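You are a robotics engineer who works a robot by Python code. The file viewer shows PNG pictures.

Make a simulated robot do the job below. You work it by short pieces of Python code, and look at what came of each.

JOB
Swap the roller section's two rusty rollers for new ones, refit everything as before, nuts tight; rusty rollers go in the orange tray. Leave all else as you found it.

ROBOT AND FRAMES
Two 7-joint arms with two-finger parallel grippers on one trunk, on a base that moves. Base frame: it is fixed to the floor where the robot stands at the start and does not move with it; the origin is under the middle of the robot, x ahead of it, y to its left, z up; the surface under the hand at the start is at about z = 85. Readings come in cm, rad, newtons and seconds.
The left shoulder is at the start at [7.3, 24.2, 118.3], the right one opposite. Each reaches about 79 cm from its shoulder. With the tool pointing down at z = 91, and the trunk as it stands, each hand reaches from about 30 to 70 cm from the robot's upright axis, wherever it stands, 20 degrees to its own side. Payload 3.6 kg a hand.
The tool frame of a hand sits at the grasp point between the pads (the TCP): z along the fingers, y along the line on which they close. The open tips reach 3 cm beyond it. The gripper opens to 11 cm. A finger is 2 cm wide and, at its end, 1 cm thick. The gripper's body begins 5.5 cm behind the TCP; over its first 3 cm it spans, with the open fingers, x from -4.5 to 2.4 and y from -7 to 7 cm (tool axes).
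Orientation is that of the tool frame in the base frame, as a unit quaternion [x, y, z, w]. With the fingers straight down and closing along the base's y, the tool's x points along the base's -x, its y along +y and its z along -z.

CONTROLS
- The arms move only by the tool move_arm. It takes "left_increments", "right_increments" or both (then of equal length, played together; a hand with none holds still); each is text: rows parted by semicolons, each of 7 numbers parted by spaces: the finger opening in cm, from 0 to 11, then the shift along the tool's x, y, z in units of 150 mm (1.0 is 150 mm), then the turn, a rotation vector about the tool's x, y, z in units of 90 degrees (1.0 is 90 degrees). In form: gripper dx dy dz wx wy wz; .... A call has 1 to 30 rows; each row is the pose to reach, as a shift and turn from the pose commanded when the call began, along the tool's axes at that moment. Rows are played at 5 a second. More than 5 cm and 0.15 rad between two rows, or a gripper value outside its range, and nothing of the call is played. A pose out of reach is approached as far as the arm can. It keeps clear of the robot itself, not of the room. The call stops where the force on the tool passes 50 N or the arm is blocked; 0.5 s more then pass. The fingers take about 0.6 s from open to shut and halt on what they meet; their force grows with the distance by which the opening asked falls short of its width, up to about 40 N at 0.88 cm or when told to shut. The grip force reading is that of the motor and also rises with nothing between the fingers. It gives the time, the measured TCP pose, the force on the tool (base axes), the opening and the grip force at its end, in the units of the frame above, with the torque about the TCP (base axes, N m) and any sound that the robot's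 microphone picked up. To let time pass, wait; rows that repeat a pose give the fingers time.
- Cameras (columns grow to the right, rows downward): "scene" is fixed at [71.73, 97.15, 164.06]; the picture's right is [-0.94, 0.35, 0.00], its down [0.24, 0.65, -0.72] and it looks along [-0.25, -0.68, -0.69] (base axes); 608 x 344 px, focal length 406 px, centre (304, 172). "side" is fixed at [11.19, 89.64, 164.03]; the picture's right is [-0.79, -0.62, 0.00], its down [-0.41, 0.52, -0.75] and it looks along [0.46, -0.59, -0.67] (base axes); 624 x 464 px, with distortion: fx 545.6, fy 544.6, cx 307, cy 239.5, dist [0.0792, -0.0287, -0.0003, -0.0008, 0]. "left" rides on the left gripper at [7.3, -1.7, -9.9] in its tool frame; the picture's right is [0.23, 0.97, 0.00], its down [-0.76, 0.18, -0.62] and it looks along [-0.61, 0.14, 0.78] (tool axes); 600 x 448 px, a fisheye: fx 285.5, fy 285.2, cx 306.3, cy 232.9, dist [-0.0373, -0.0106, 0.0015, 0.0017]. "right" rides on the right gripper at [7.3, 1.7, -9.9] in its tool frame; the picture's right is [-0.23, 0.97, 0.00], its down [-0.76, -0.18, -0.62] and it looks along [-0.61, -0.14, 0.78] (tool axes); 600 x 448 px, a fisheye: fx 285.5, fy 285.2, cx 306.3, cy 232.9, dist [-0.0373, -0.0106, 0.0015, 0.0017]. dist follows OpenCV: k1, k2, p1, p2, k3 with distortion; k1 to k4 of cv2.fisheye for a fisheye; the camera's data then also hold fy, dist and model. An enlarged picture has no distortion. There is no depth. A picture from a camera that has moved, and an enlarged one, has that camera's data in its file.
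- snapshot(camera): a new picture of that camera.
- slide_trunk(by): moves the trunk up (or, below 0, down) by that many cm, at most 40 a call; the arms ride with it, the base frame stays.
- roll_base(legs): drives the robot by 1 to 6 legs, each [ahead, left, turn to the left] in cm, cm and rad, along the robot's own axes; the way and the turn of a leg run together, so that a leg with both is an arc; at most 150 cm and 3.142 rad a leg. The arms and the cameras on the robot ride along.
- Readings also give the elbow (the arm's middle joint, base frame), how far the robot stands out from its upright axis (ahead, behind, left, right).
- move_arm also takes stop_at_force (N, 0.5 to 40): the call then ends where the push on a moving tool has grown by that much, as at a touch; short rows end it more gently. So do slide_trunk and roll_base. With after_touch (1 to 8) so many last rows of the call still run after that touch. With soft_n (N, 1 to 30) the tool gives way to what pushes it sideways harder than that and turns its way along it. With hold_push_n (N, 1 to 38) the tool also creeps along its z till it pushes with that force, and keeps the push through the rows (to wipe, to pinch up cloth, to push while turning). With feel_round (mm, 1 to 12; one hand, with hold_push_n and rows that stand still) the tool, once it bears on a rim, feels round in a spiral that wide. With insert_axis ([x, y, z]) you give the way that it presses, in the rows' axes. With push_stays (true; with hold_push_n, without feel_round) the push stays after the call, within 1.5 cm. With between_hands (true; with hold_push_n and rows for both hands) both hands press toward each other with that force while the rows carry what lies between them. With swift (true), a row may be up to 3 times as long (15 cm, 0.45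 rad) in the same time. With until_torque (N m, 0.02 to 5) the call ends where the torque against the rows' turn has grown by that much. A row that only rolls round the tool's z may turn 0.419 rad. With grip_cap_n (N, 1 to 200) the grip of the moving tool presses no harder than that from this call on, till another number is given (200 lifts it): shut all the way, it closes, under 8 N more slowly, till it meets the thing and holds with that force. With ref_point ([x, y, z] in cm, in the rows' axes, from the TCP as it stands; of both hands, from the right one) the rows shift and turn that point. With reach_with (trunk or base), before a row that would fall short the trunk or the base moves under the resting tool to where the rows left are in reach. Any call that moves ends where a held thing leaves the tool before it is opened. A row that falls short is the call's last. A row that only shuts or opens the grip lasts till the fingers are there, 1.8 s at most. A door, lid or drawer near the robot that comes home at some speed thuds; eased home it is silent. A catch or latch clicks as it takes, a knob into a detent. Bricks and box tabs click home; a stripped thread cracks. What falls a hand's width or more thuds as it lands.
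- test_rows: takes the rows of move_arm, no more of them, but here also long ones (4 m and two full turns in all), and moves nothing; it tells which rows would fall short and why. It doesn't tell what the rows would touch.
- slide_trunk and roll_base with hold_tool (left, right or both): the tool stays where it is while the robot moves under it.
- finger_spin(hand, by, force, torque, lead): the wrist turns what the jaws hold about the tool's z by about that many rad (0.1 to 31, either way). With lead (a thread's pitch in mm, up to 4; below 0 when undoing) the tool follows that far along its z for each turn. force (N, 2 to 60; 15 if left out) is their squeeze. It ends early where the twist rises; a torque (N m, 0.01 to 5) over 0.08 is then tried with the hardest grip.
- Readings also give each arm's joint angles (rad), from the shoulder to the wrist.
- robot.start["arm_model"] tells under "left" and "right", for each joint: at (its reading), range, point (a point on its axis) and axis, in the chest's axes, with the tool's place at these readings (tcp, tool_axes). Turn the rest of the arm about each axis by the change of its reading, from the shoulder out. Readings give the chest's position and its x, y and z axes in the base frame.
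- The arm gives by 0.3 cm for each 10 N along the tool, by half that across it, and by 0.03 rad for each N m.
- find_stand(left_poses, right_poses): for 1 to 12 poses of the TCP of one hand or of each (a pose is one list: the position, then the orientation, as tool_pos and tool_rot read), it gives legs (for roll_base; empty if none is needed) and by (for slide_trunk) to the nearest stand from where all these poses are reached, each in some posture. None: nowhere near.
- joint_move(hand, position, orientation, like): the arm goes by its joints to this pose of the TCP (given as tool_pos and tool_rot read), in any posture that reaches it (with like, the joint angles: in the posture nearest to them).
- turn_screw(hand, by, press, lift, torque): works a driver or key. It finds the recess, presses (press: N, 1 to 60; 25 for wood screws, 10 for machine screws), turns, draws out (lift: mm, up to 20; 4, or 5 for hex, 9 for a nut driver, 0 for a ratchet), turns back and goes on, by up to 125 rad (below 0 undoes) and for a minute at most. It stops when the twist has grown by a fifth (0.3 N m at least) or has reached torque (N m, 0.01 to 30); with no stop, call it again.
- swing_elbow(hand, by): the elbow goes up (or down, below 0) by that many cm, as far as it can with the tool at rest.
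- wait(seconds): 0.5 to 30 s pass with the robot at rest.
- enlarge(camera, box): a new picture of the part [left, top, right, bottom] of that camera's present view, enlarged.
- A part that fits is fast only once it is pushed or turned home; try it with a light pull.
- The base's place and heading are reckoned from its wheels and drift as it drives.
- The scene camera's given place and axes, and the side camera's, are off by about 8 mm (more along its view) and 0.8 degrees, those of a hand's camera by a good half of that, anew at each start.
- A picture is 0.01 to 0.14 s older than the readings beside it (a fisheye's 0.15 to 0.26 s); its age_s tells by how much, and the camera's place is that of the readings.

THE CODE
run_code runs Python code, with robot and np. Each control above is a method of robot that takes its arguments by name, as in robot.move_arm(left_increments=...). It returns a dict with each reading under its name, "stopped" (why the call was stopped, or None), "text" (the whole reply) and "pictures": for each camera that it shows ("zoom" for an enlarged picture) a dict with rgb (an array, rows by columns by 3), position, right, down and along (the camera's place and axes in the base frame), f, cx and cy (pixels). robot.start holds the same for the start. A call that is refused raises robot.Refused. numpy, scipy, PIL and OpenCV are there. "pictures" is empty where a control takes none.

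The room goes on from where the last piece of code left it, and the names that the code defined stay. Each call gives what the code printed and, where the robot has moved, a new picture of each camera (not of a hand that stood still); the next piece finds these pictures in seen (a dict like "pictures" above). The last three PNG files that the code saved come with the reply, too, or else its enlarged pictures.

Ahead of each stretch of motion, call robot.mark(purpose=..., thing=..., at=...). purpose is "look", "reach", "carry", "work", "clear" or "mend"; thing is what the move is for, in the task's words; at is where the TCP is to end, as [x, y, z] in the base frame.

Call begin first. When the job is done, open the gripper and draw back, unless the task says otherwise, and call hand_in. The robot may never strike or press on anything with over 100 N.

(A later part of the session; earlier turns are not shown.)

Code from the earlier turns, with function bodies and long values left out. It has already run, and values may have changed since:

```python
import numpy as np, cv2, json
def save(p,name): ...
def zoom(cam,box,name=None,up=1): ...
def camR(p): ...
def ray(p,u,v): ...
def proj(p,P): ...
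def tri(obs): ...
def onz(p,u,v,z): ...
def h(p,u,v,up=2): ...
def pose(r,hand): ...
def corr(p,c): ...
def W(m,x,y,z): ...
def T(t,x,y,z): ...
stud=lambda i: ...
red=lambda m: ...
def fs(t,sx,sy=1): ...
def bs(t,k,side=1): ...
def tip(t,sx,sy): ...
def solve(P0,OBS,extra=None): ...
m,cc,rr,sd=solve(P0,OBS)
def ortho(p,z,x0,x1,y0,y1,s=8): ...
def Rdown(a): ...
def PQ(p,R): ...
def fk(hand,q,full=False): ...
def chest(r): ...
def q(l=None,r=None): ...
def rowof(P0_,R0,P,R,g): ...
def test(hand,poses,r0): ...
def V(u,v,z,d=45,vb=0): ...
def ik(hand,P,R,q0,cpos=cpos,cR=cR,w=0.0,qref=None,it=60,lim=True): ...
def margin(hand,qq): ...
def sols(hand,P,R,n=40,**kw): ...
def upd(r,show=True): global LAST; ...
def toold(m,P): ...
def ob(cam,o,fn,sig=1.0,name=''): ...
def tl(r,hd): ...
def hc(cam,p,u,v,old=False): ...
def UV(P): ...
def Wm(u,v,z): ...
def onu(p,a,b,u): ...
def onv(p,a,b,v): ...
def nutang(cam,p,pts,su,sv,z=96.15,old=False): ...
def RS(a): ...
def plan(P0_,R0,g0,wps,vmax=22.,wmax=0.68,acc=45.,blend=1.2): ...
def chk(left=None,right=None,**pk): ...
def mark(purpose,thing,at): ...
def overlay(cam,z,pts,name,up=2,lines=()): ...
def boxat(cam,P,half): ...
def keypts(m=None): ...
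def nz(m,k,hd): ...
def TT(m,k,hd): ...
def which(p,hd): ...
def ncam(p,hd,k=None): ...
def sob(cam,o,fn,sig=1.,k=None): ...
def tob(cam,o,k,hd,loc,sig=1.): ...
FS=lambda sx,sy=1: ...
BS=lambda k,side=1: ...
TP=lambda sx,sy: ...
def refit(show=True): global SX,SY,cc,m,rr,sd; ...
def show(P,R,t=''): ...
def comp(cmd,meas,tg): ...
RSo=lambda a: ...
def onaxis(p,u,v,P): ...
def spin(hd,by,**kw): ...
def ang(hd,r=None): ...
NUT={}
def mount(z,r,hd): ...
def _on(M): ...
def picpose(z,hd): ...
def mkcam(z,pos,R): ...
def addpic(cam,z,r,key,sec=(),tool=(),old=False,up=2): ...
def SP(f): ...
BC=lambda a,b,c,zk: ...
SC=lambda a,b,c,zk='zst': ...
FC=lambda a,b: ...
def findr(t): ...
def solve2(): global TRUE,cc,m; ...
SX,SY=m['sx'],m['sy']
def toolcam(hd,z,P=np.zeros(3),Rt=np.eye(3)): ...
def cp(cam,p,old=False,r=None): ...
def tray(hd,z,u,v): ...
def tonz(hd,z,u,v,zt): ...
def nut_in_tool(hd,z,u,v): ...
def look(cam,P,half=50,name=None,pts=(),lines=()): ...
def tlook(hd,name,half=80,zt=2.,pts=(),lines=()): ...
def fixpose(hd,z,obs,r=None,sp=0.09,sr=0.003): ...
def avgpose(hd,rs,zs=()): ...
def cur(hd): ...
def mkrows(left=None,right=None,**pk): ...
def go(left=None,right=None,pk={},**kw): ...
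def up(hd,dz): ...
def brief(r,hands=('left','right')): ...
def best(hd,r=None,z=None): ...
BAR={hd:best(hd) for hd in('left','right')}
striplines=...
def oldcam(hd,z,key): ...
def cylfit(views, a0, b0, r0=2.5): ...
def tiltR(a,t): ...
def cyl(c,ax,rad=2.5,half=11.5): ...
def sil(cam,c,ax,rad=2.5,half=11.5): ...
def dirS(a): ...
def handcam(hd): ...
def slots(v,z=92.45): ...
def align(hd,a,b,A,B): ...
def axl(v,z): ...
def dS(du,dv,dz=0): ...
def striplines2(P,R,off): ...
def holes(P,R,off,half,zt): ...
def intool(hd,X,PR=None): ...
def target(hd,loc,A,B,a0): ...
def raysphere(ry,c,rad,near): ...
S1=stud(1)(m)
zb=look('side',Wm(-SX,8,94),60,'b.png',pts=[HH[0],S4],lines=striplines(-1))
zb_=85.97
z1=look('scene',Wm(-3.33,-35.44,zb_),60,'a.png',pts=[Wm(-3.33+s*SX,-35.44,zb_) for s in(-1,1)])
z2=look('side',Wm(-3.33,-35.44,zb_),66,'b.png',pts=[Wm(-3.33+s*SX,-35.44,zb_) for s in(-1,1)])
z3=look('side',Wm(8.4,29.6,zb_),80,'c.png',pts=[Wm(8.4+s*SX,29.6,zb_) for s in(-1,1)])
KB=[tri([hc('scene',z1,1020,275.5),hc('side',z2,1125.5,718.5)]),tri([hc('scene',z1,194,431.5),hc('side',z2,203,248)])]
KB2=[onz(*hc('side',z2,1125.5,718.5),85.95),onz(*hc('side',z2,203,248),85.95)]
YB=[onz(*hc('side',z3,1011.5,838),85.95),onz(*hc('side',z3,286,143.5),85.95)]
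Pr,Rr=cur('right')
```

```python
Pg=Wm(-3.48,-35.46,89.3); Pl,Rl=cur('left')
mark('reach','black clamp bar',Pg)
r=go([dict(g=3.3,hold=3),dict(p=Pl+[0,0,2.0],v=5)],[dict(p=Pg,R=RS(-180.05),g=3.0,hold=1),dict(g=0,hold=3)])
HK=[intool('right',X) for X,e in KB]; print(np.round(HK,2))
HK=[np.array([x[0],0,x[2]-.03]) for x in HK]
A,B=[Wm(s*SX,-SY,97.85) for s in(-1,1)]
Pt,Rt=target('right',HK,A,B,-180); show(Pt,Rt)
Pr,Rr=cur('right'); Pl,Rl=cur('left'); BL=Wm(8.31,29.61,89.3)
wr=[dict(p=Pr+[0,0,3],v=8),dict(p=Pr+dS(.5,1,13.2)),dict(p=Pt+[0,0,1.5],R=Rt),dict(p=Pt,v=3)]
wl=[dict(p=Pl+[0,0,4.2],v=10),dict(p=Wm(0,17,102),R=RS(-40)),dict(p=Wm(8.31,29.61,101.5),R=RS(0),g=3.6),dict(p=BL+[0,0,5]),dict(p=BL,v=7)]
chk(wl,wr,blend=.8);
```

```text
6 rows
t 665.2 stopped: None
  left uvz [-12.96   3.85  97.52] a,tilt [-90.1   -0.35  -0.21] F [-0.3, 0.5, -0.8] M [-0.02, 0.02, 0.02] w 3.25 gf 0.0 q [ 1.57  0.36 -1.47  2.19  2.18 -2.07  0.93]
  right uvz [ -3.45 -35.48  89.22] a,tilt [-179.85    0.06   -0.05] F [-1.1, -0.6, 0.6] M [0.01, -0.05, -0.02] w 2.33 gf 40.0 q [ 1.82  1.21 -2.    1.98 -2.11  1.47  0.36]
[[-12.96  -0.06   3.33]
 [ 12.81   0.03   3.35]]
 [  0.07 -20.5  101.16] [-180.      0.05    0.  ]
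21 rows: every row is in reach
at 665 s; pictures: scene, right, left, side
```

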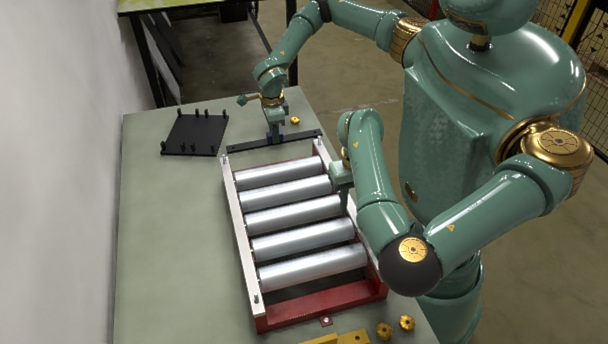

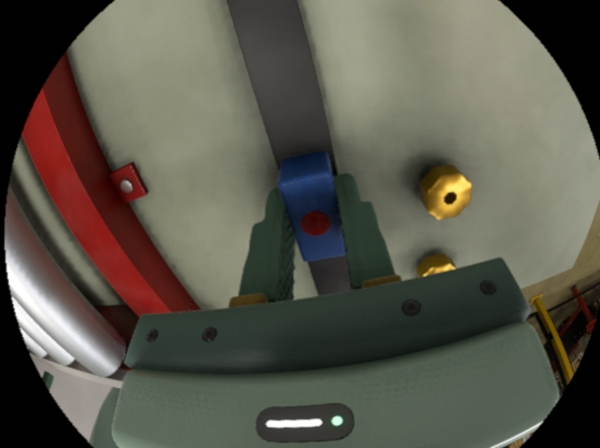

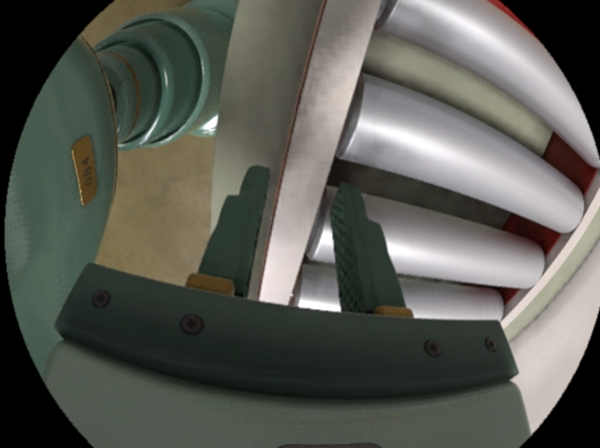

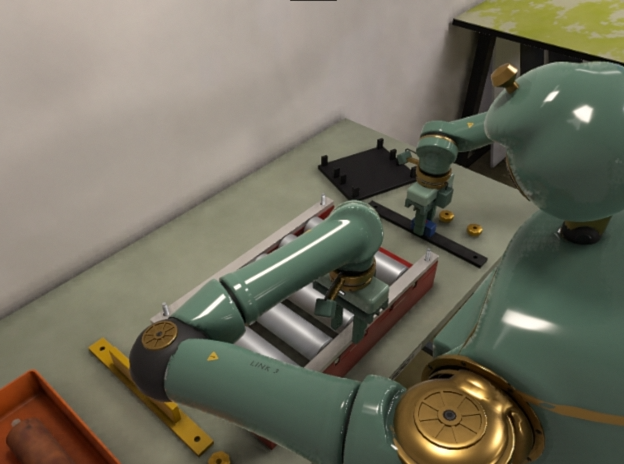

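```python
mark('carry','black clamp bar',Pt)
r=go(wl,wr,pk=dict(blend=.8))
P,R=cur('right'); HH=[P+R@x for x in HK]; print([UV(x).round(2) for x in HH])
from PIL import Image
def pairlook(HH,half=16,names=('a.png','b.png'),ex=()):
    out={}
    for cam,nm in zip(('scene','side'),names):
        ims=[]
        for j,X in enumerate(HH):
            z=look(cam,X,half,'_t.png',pts=[X]+list(ex)); out[cam,j]=z; ims.append(Image.open('_t.png').copy())
        Wd,Hh=ims[0].size; c=Image.new('RGB',(Wd,Hh))
        c.paste(ims[0].crop((Wd//4,0,Wd*3//4,Hh)),(0,0)); c.paste(ims[1].crop((Wd//4,0,Wd*3//4,Hh)),(Wd//2,0)); c.save(nm); out[cam]=Wd
    import os; os.remove('_t.png')
    return out
def pairtri(o,j,s,d):
    return tri([hc('scene',o['scene',j],s[0]+o['scene']//4-j*o['scene']//2,s[1]),hc('side',o['side',j],d[0]+o['side']//4-j*o['side']//2,d[1])])
o=pairlook(HH,22)
```

```text
21 rows
t 669.8 stopped: None
  left uvz [ 8.51 29.36 89.13] a,tilt [-0.15 -0.08 -0.04] F [0.4, -0.3, 0.4] M [0.02, 0.0, 0.02] w 3.56 gf 0.0 q [ 1.49  0.8  -1.5   1.46  1.95 -1.74  1.19]
  right uvz [  0.1  -20.52 101.05] a,tilt [-179.87   -0.03    0.02] F [-0.1, 0.2, -2.4] M [-0.03, 0.0, 0.01] w 2.33 gf 40.1 q [ 1.99  0.81 -1.82  1.94 -1.96  1.75  0.57]
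[array([-12.86, -20.55,  97.76]), array([ 12.92, -20.49,  97.72])]
at 670 s; pictures: scene, right, left, side, a.png, b.png
```

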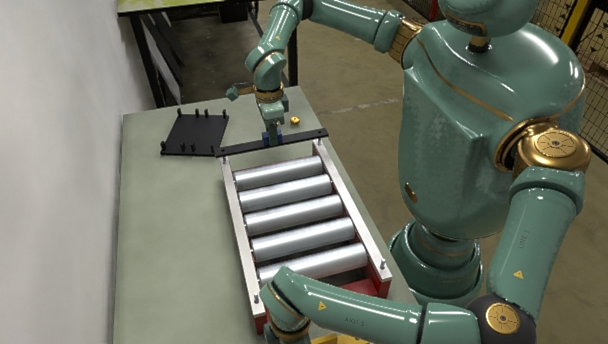

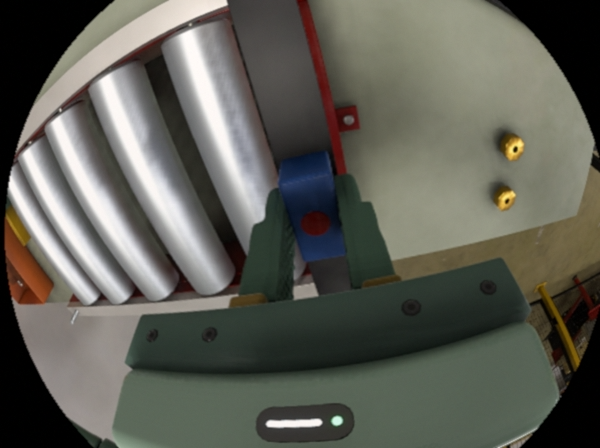

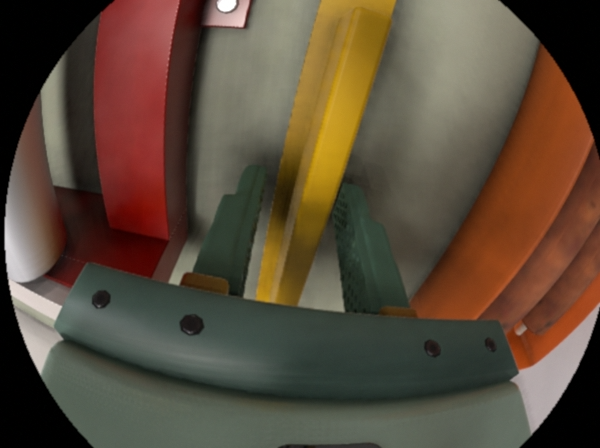

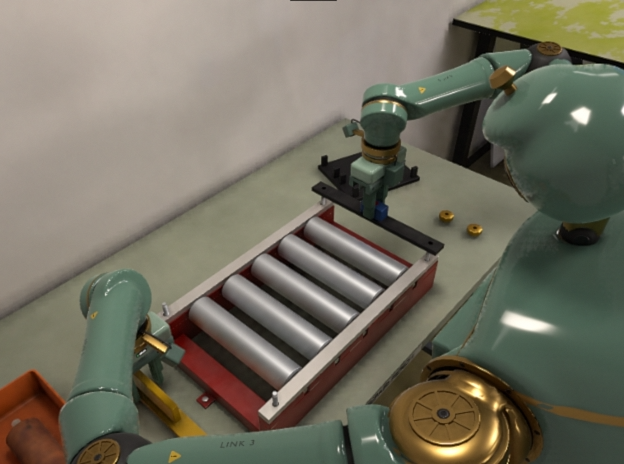

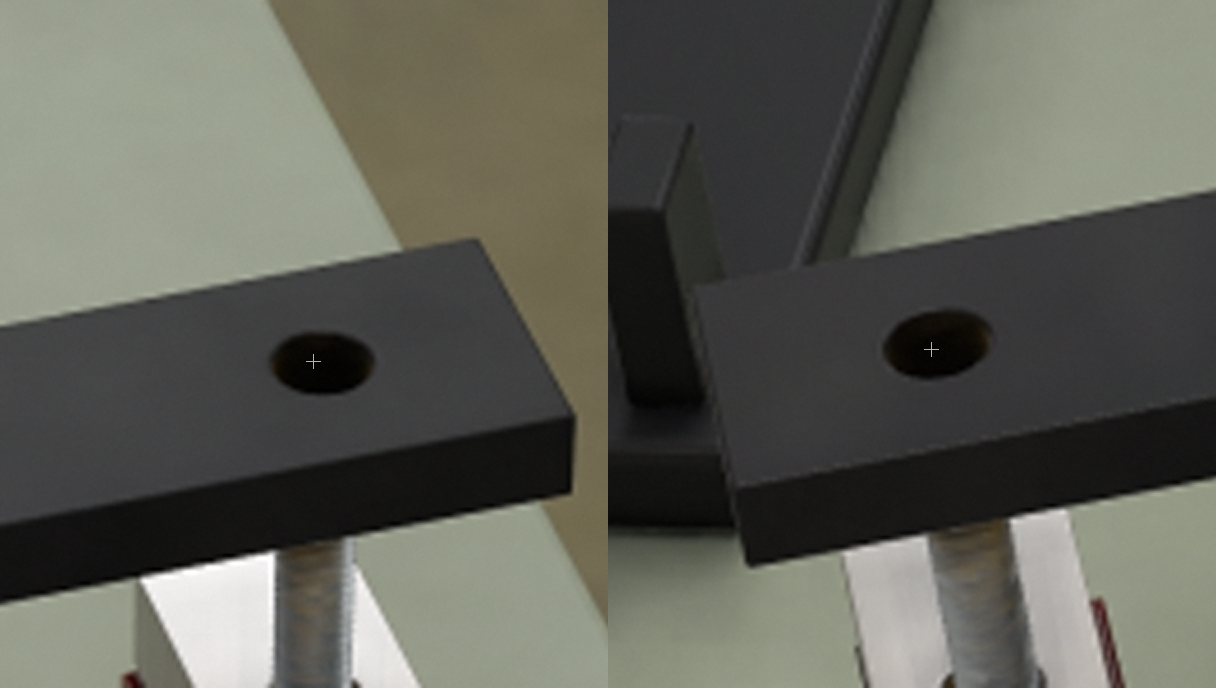

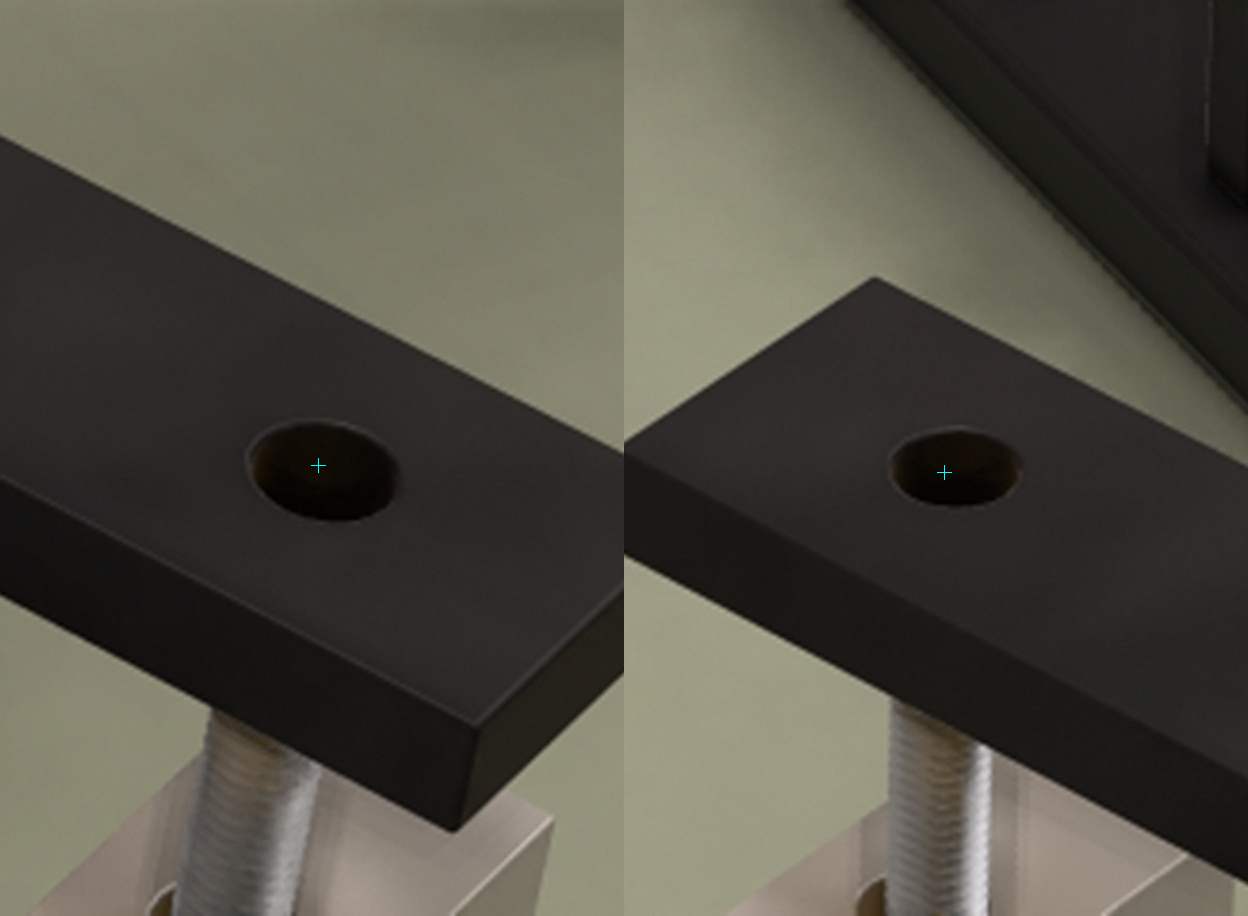

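```python
a_,e1=pairtri(o,0,(323,363),(323,470)); b_,e2=pairtri(o,1,(938,343.5),(955,466.5))
print(UV(a_).round(2),e1,UV(b_).round(2),e2)
z4=look('scene',Wm(-SX,SY,94),26,'a.png',pts=[Wm(-SX,SY,m['zst']),S1],lines=striplines(-1))
```

```text
[-12.94 -20.47  97.79] [0.02, 0.02] [ 12.85 -20.52  97.77] [0.02, 0.02]
at 670 s; pictures: a.png
```

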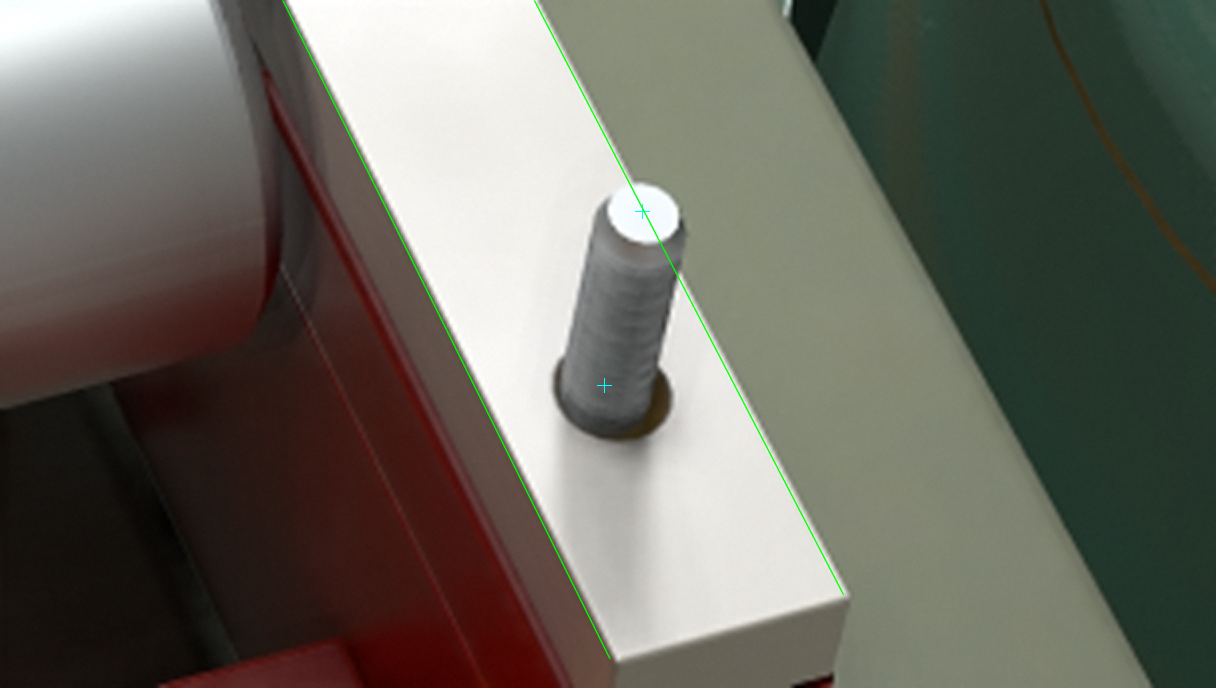

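```python
P,R=cur('right')
mark('carry','black clamp bar',P+dS(.04,0,-3.25))
r=go([dict(p=Wm(8.36,29.58,89.25),R=RS(0.05),g=2.0,v=1)],[dict(p=P+dS(.04,0,-.4),v=2.5),dict(p=P+dS(.04,0,-3.27),v=2.5)],pk=dict(blend=0),stop_at_force=7)
P,R=cur('right'); HH=[P+R@x for x in HK]; print([UV(x).round(2) for x in HH])
o=pairlook([Wm(s*SX,-SY,94.6) for s in(-1,1)],26)
```

```text
7 rows
t 671.5 stopped: None
  left uvz [ 8.37 29.56 89.37] a,tilt [-0.16 -0.16 -0.07] F [0.3, 0.0, -0.5] M [-0.01, 0.01, 0.0] w 2.04 gf 0.0 q [ 1.49  0.81 -1.5   1.47  1.95 -1.74  1.19]
  right uvz [  0.19 -20.44  97.93] a,tilt [-179.87    0.05   -0.01] F [0.2, 0.0, 2.3] M [0.01, 0.08, 0.02] w 2.33 gf 40.0 q [ 1.92  0.81 -1.84  1.94 -2.    1.69  0.6 ]
[array([-12.77, -20.47,  94.62]), array([ 13.01, -20.41,  94.62])]
at 671 s; pictures: scene, right, left, side, a.png, b.png
```

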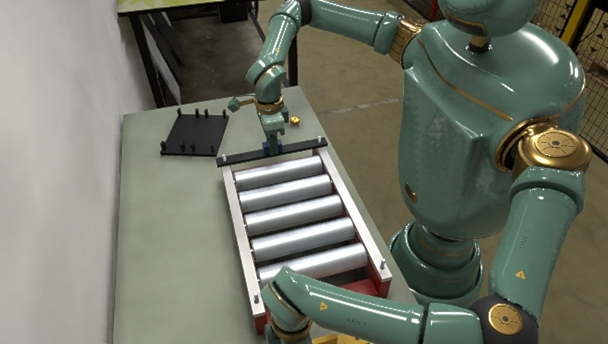

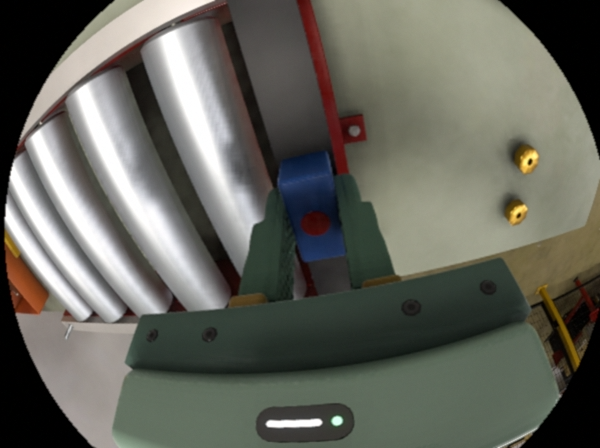

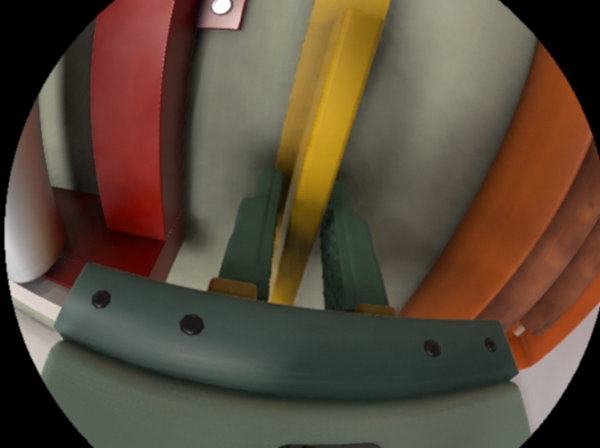

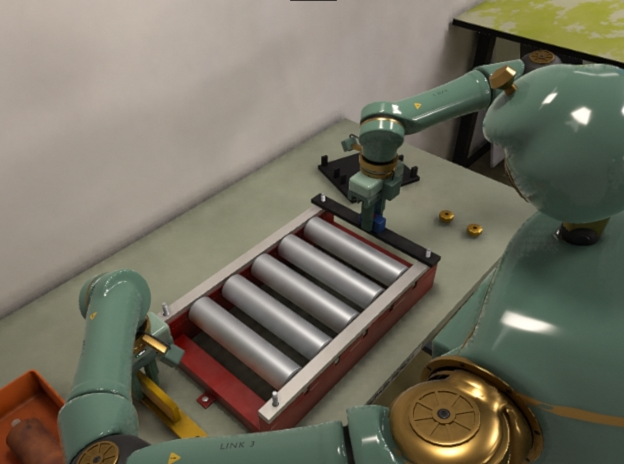

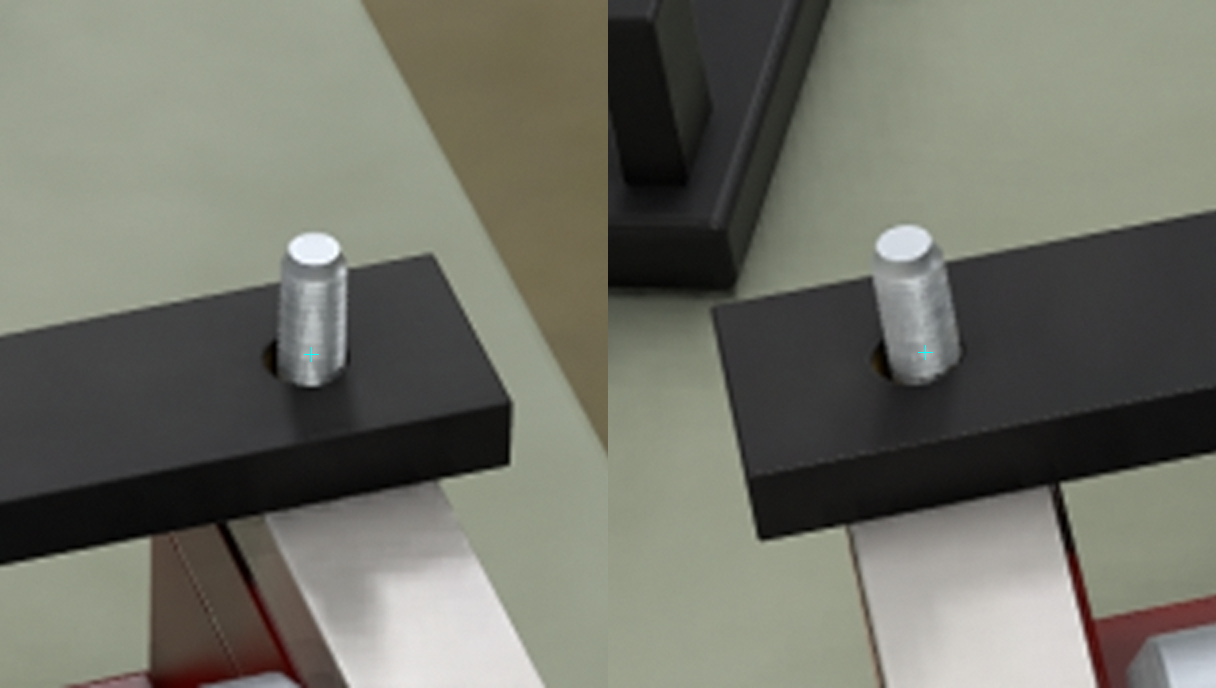

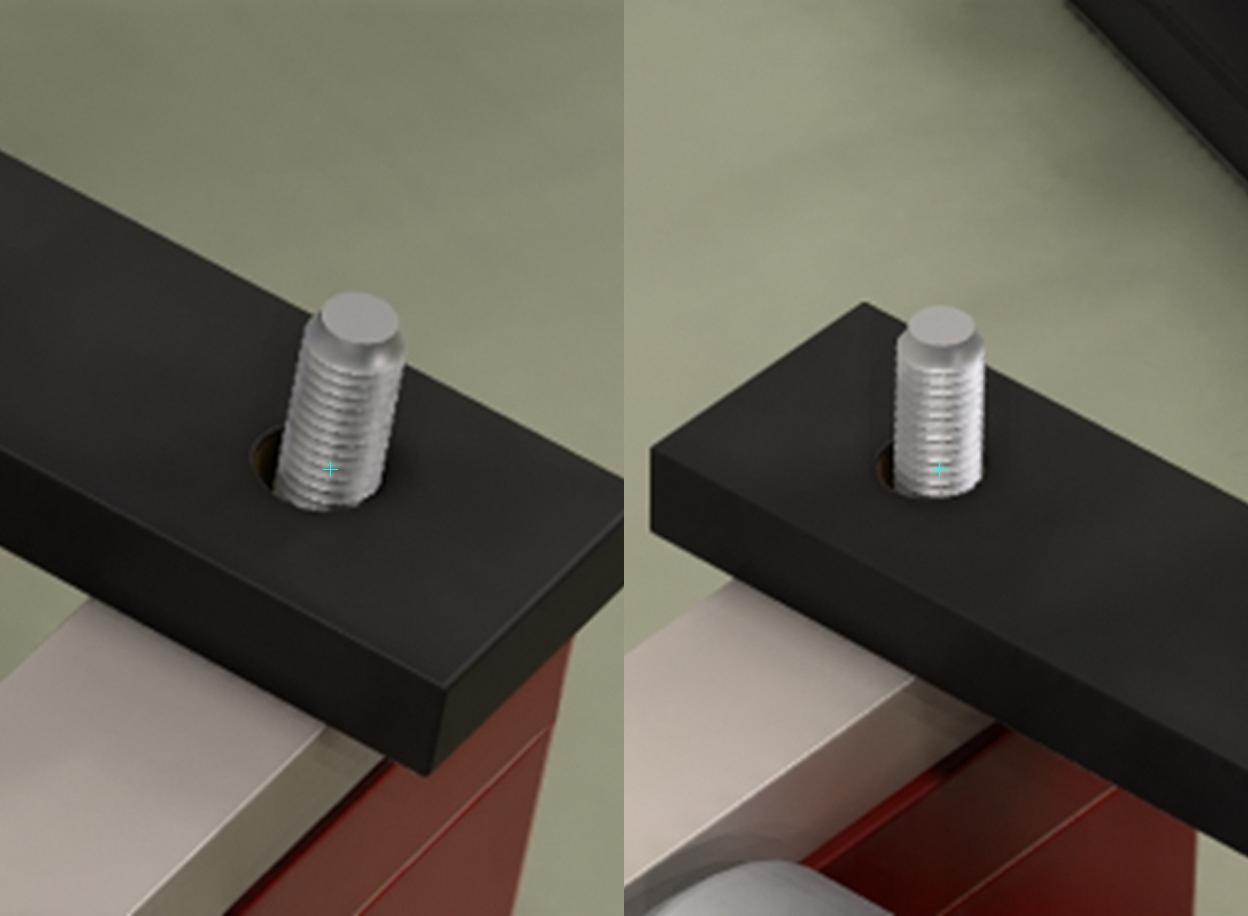

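```python
print({k:(UV(v['tcp']).round(2),v['a']) for k,v in NUT.items()})
N34=[Wm(-12.11,-42.94,86.8),Wm(-4.95,-43.12,86.8)]
o=pairlook(N34,24)
z5=look('right',Wm(-8.5,-43,86.5),50,'c.png',pts=N34)
```

```text
{1: (array([-15.15,  29.85,  88.31]), np.float64(-0.000801939022852215)), 4: (array([-12.03, -42.95,  88.33]), np.float64(-44.83616320067821)), 2: (array([-10.05,  29.89,  88.82]), np.float64(-0.09227813927052429)), 3: (array([ -4.95, -43.12,  88.34]), np.float64(-89.89662163026803))}
at 671 s; pictures: a.png, b.png, c.png
```

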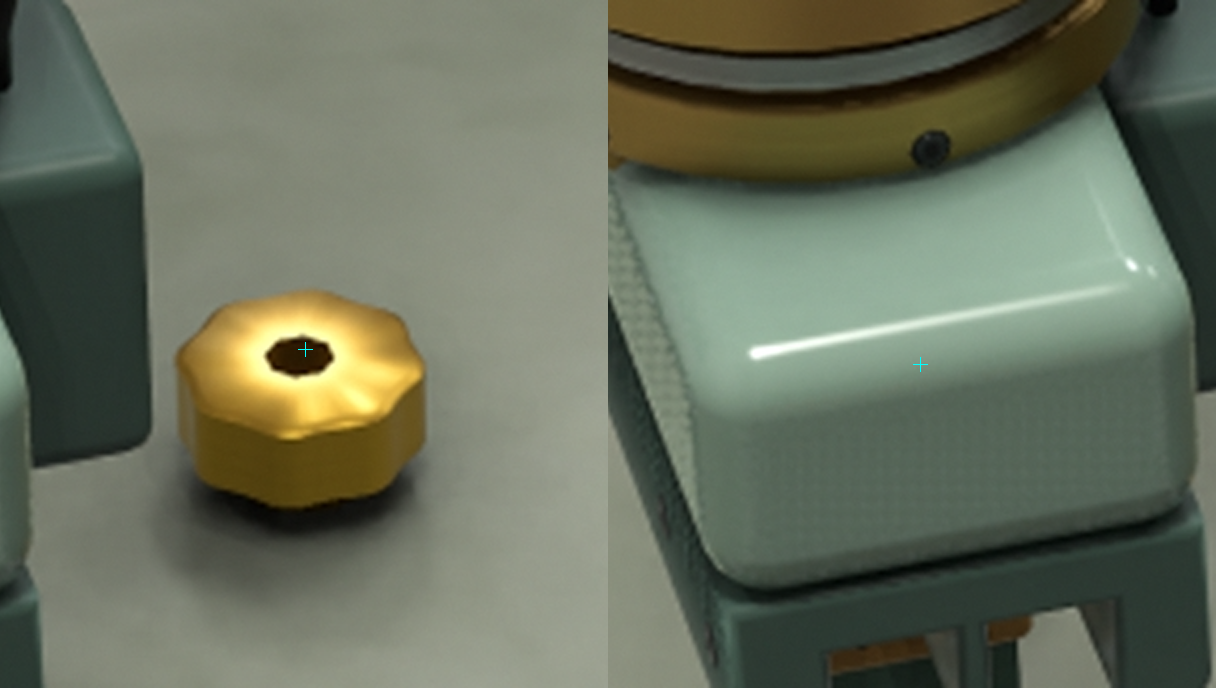

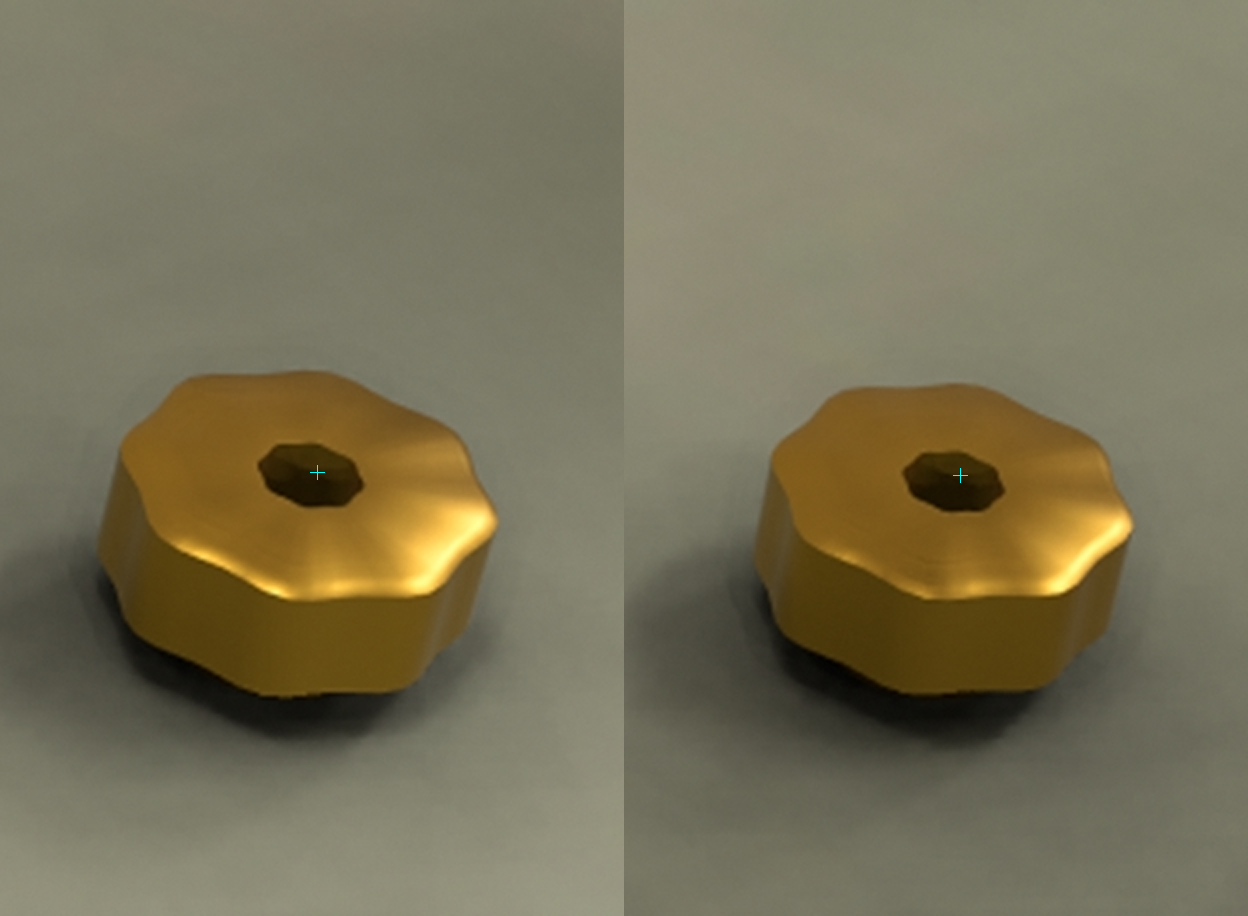

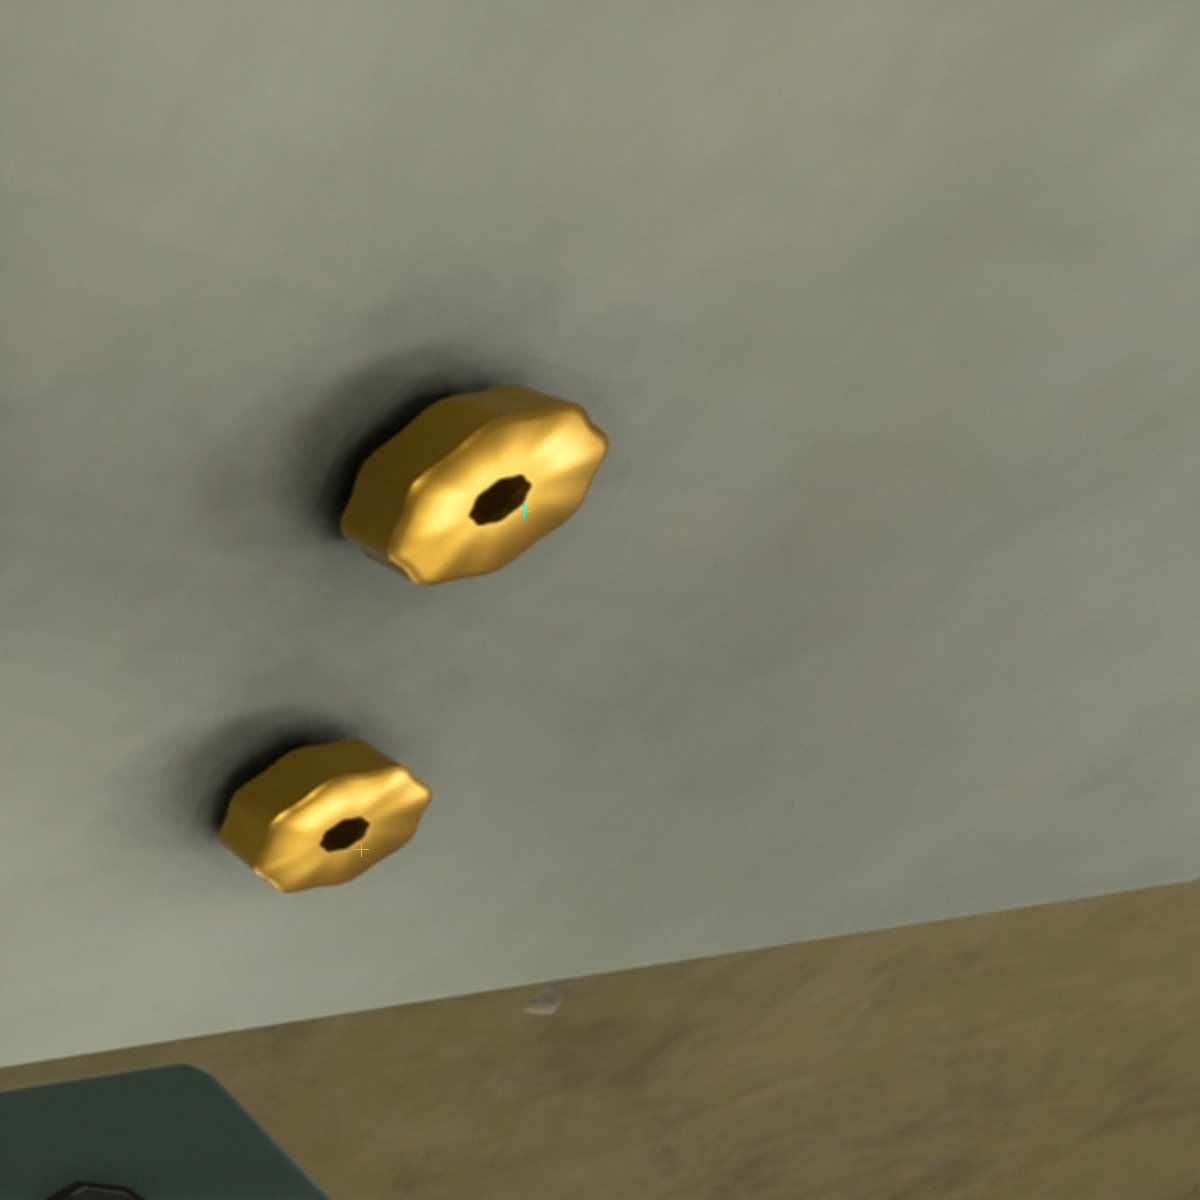

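```python
N4,e=pairtri(o,0,(299.5,356),(311,475)); print(UV(N4).round(2),e)
N3=onz(*hc('side',o['side',1],954+312-624,481.5),N4[2]); print(UV(N3).round(2))
# lobe angles
def lobes(cam,z,C,px,off=0,dz=-.1):
    out=[]
    for u,v in px:
        X=UV(onz(*hc(cam,z,u+off,v),C[2]+dz))-UV(C); out.append((round(np.hypot(*X[:2]),2),round(np.degrees(np.arctan2(X[1],X[0]))%45,1)))
    return out
print(lobes('side',o['side',0],N4,[(122,445),(190,378),(325,371),(456,433),(498,521),(428,594),(287,599),(160,533)],312))
print(lobes('side',o['side',1],N3,[(773,455),(838,390),(968,384),(1096,440),(1133,523),(1065,595),(930,600),(805,540)],312-624))
Pr,Rr=cur('right')
mark('reach','yellow clamp bar',cur('left')[0])
r=go([dict(g=0,hold=3)],[dict(g=4.0,hold=3)])
HY=[intool('left',X) for X in YB]; print(np.round(HY,2))
HY=[np.array([x[0],0,x[2]]) for x in HY]
A,B=[Wm(s*SX,SY,97.9) for s in(-1,1)]
Pt,Rt=target('left',HY,A,B,0); show(Pt,Rt)
Pr,Rr=cur('right'); Pl,Rl=cur('left'); G3=N3+[0,0,1.5]
wl=[dict(p=Pl+[0,0,3],v=8),dict(p=Pl+dS(-1,-.5,13.4)),dict(p=Pt+[0,0,1.5],R=Rt),dict(p=Pt,v=3)]
wr=[dict(p=Pr+[0,0,2],v=8),dict(p=Pr+[0,0,5],g=4.4),dict(p=Wm(-3.5,-37,101),R=RS(-145)),dict(p=G3+[0,0,6],R=RS(-135)),dict(p=G3,v=7)]
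chk(wl,wr,blend=.8);
```

```text
[-12.05 -42.98  86.69] [0.01, 0.01]
[ -4.9  -43.14  86.69]
[(np.float64(1.59), np.float64(21.9)), (np.float64(1.61), np.float64(22.7)), (np.float64(1.62), np.float64(23.8)), (np.float64(1.61), np.float64(22.5)), (np.float64(1.61), np.float64(24.3)), (np.float64(1.61), np.float64(22.6)), (np.float64(1.6), np.float64(22.5)), (np.float64(1.56), np.float64(20.8))]
[(np.float64(1.6), np.float64(23.3)), (np.float64(1.63), np.float64(24.5)), (np.float64(1.59), np.float64(25.8)), (np.float64(1.6), np.float64(23.3)), (np.float64(1.6), np.float64(24.7)), (np.float64(1.65), np.float64(22.7)), (np.float64(1.63), np.float64(24.1)), (np.float64(1.61), np.float64(22.7))]
3 rows
t 672.4 stopped: None
  left uvz [ 8.33 29.58 89.32] a,tilt [-0.08 -0.13 -0.06] F [0.69, -0.53, 0.8] M [0.0, -0.01, 0.01] w 1.18 gf 39.8 q [ 1.49  0.81 -1.5   1.47  1.95 -1.74  1.19]
  right uvz [  0.23 -20.46  97.85] a,tilt [-179.9     0.01    0.  ] F [0.0, -0.07, 0.46] M [0.01, 0.02, 0.01] w 4.03 gf 0.0 q [ 1.92  0.81 -1.84  1.94 -2.    1.68  0.61]
[[ 12.92  -0.     3.34]
 [-12.86   0.07   3.4 ]]
 [  0.02  20.5  101.27] [ 0.   -0.13 -0.01]
15 rows: every row is in reach
at 672 s; pictures: scene, right, left, side
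```

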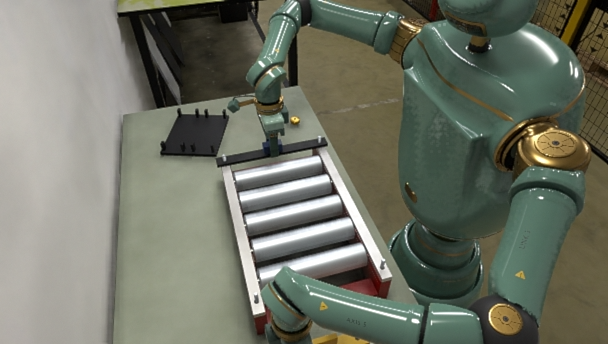

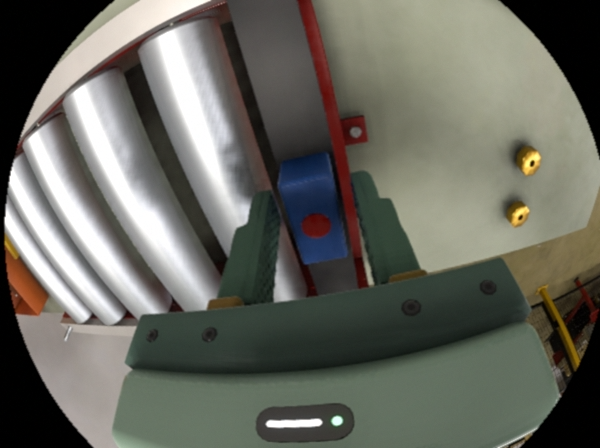

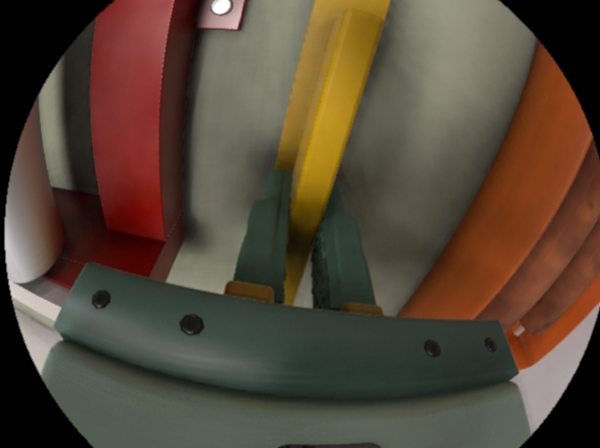

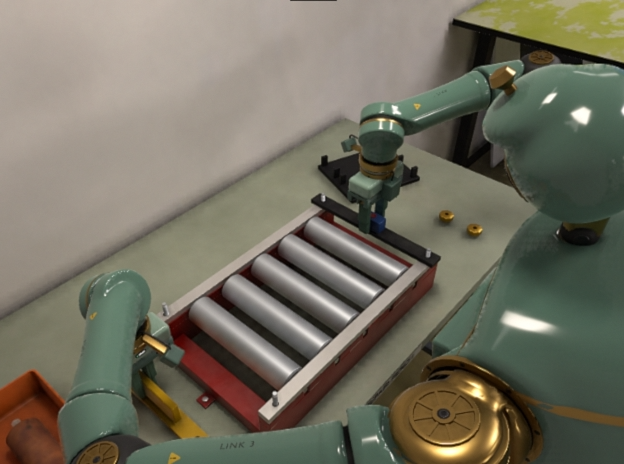

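```python
N3=Wm(-4.92,-43.08,86.78); N4=Wm(-12.06,-42.93,86.78)
G3=N3+[0,0,1.7]
wr=[dict(p=Pr+[0,0,2],v=8),dict(p=Pr+[0,0,5],g=4.4),dict(p=Wm(-3.5,-37,101),R=RS(-145)),dict(p=G3+[0,0,6],R=RS(-134)),dict(p=G3,v=6)]
mark('carry','yellow clamp bar',Pt)
r=go(wl,wr,pk=dict(blend=.8))
P,R=cur('left'); HH=[P+R@x for x in HY]; print([UV(x).round(2) for x in HH])
o=pairlook(HH,24)
z5=tlook('right','c.png',60,1.7,pts=[N3,T(cur('right'),0,0,1.7)])
```

```text
15 rows
t 675.8 stopped: None
  left uvz [ -0.05  20.54 101.35] a,tilt [-0.12 -0.14 -0.08] F [-0.2, -0.2, -4.2] M [0.01, 0.0, -0.02] w 1.18 gf 40.0 q [ 1.78  0.82 -1.56  1.93  2.27 -1.96  1.74]
  right uvz [ -5.27 -43.07  88.51] a,tilt [-134.42   -0.13   -0.31] F [0.1, -1.1, 0.6] M [-0.03, 0.01, 0.0] w 4.44 gf 0.1 q [ 1.9   1.38 -2.11  1.91 -2.07  1.45 -0.67]
[array([-12.96,  20.56,  97.97]), array([12.81, 20.51, 97.97])]
at 676 s; pictures: scene, right, left, side, a.png, b.png, c.png
```

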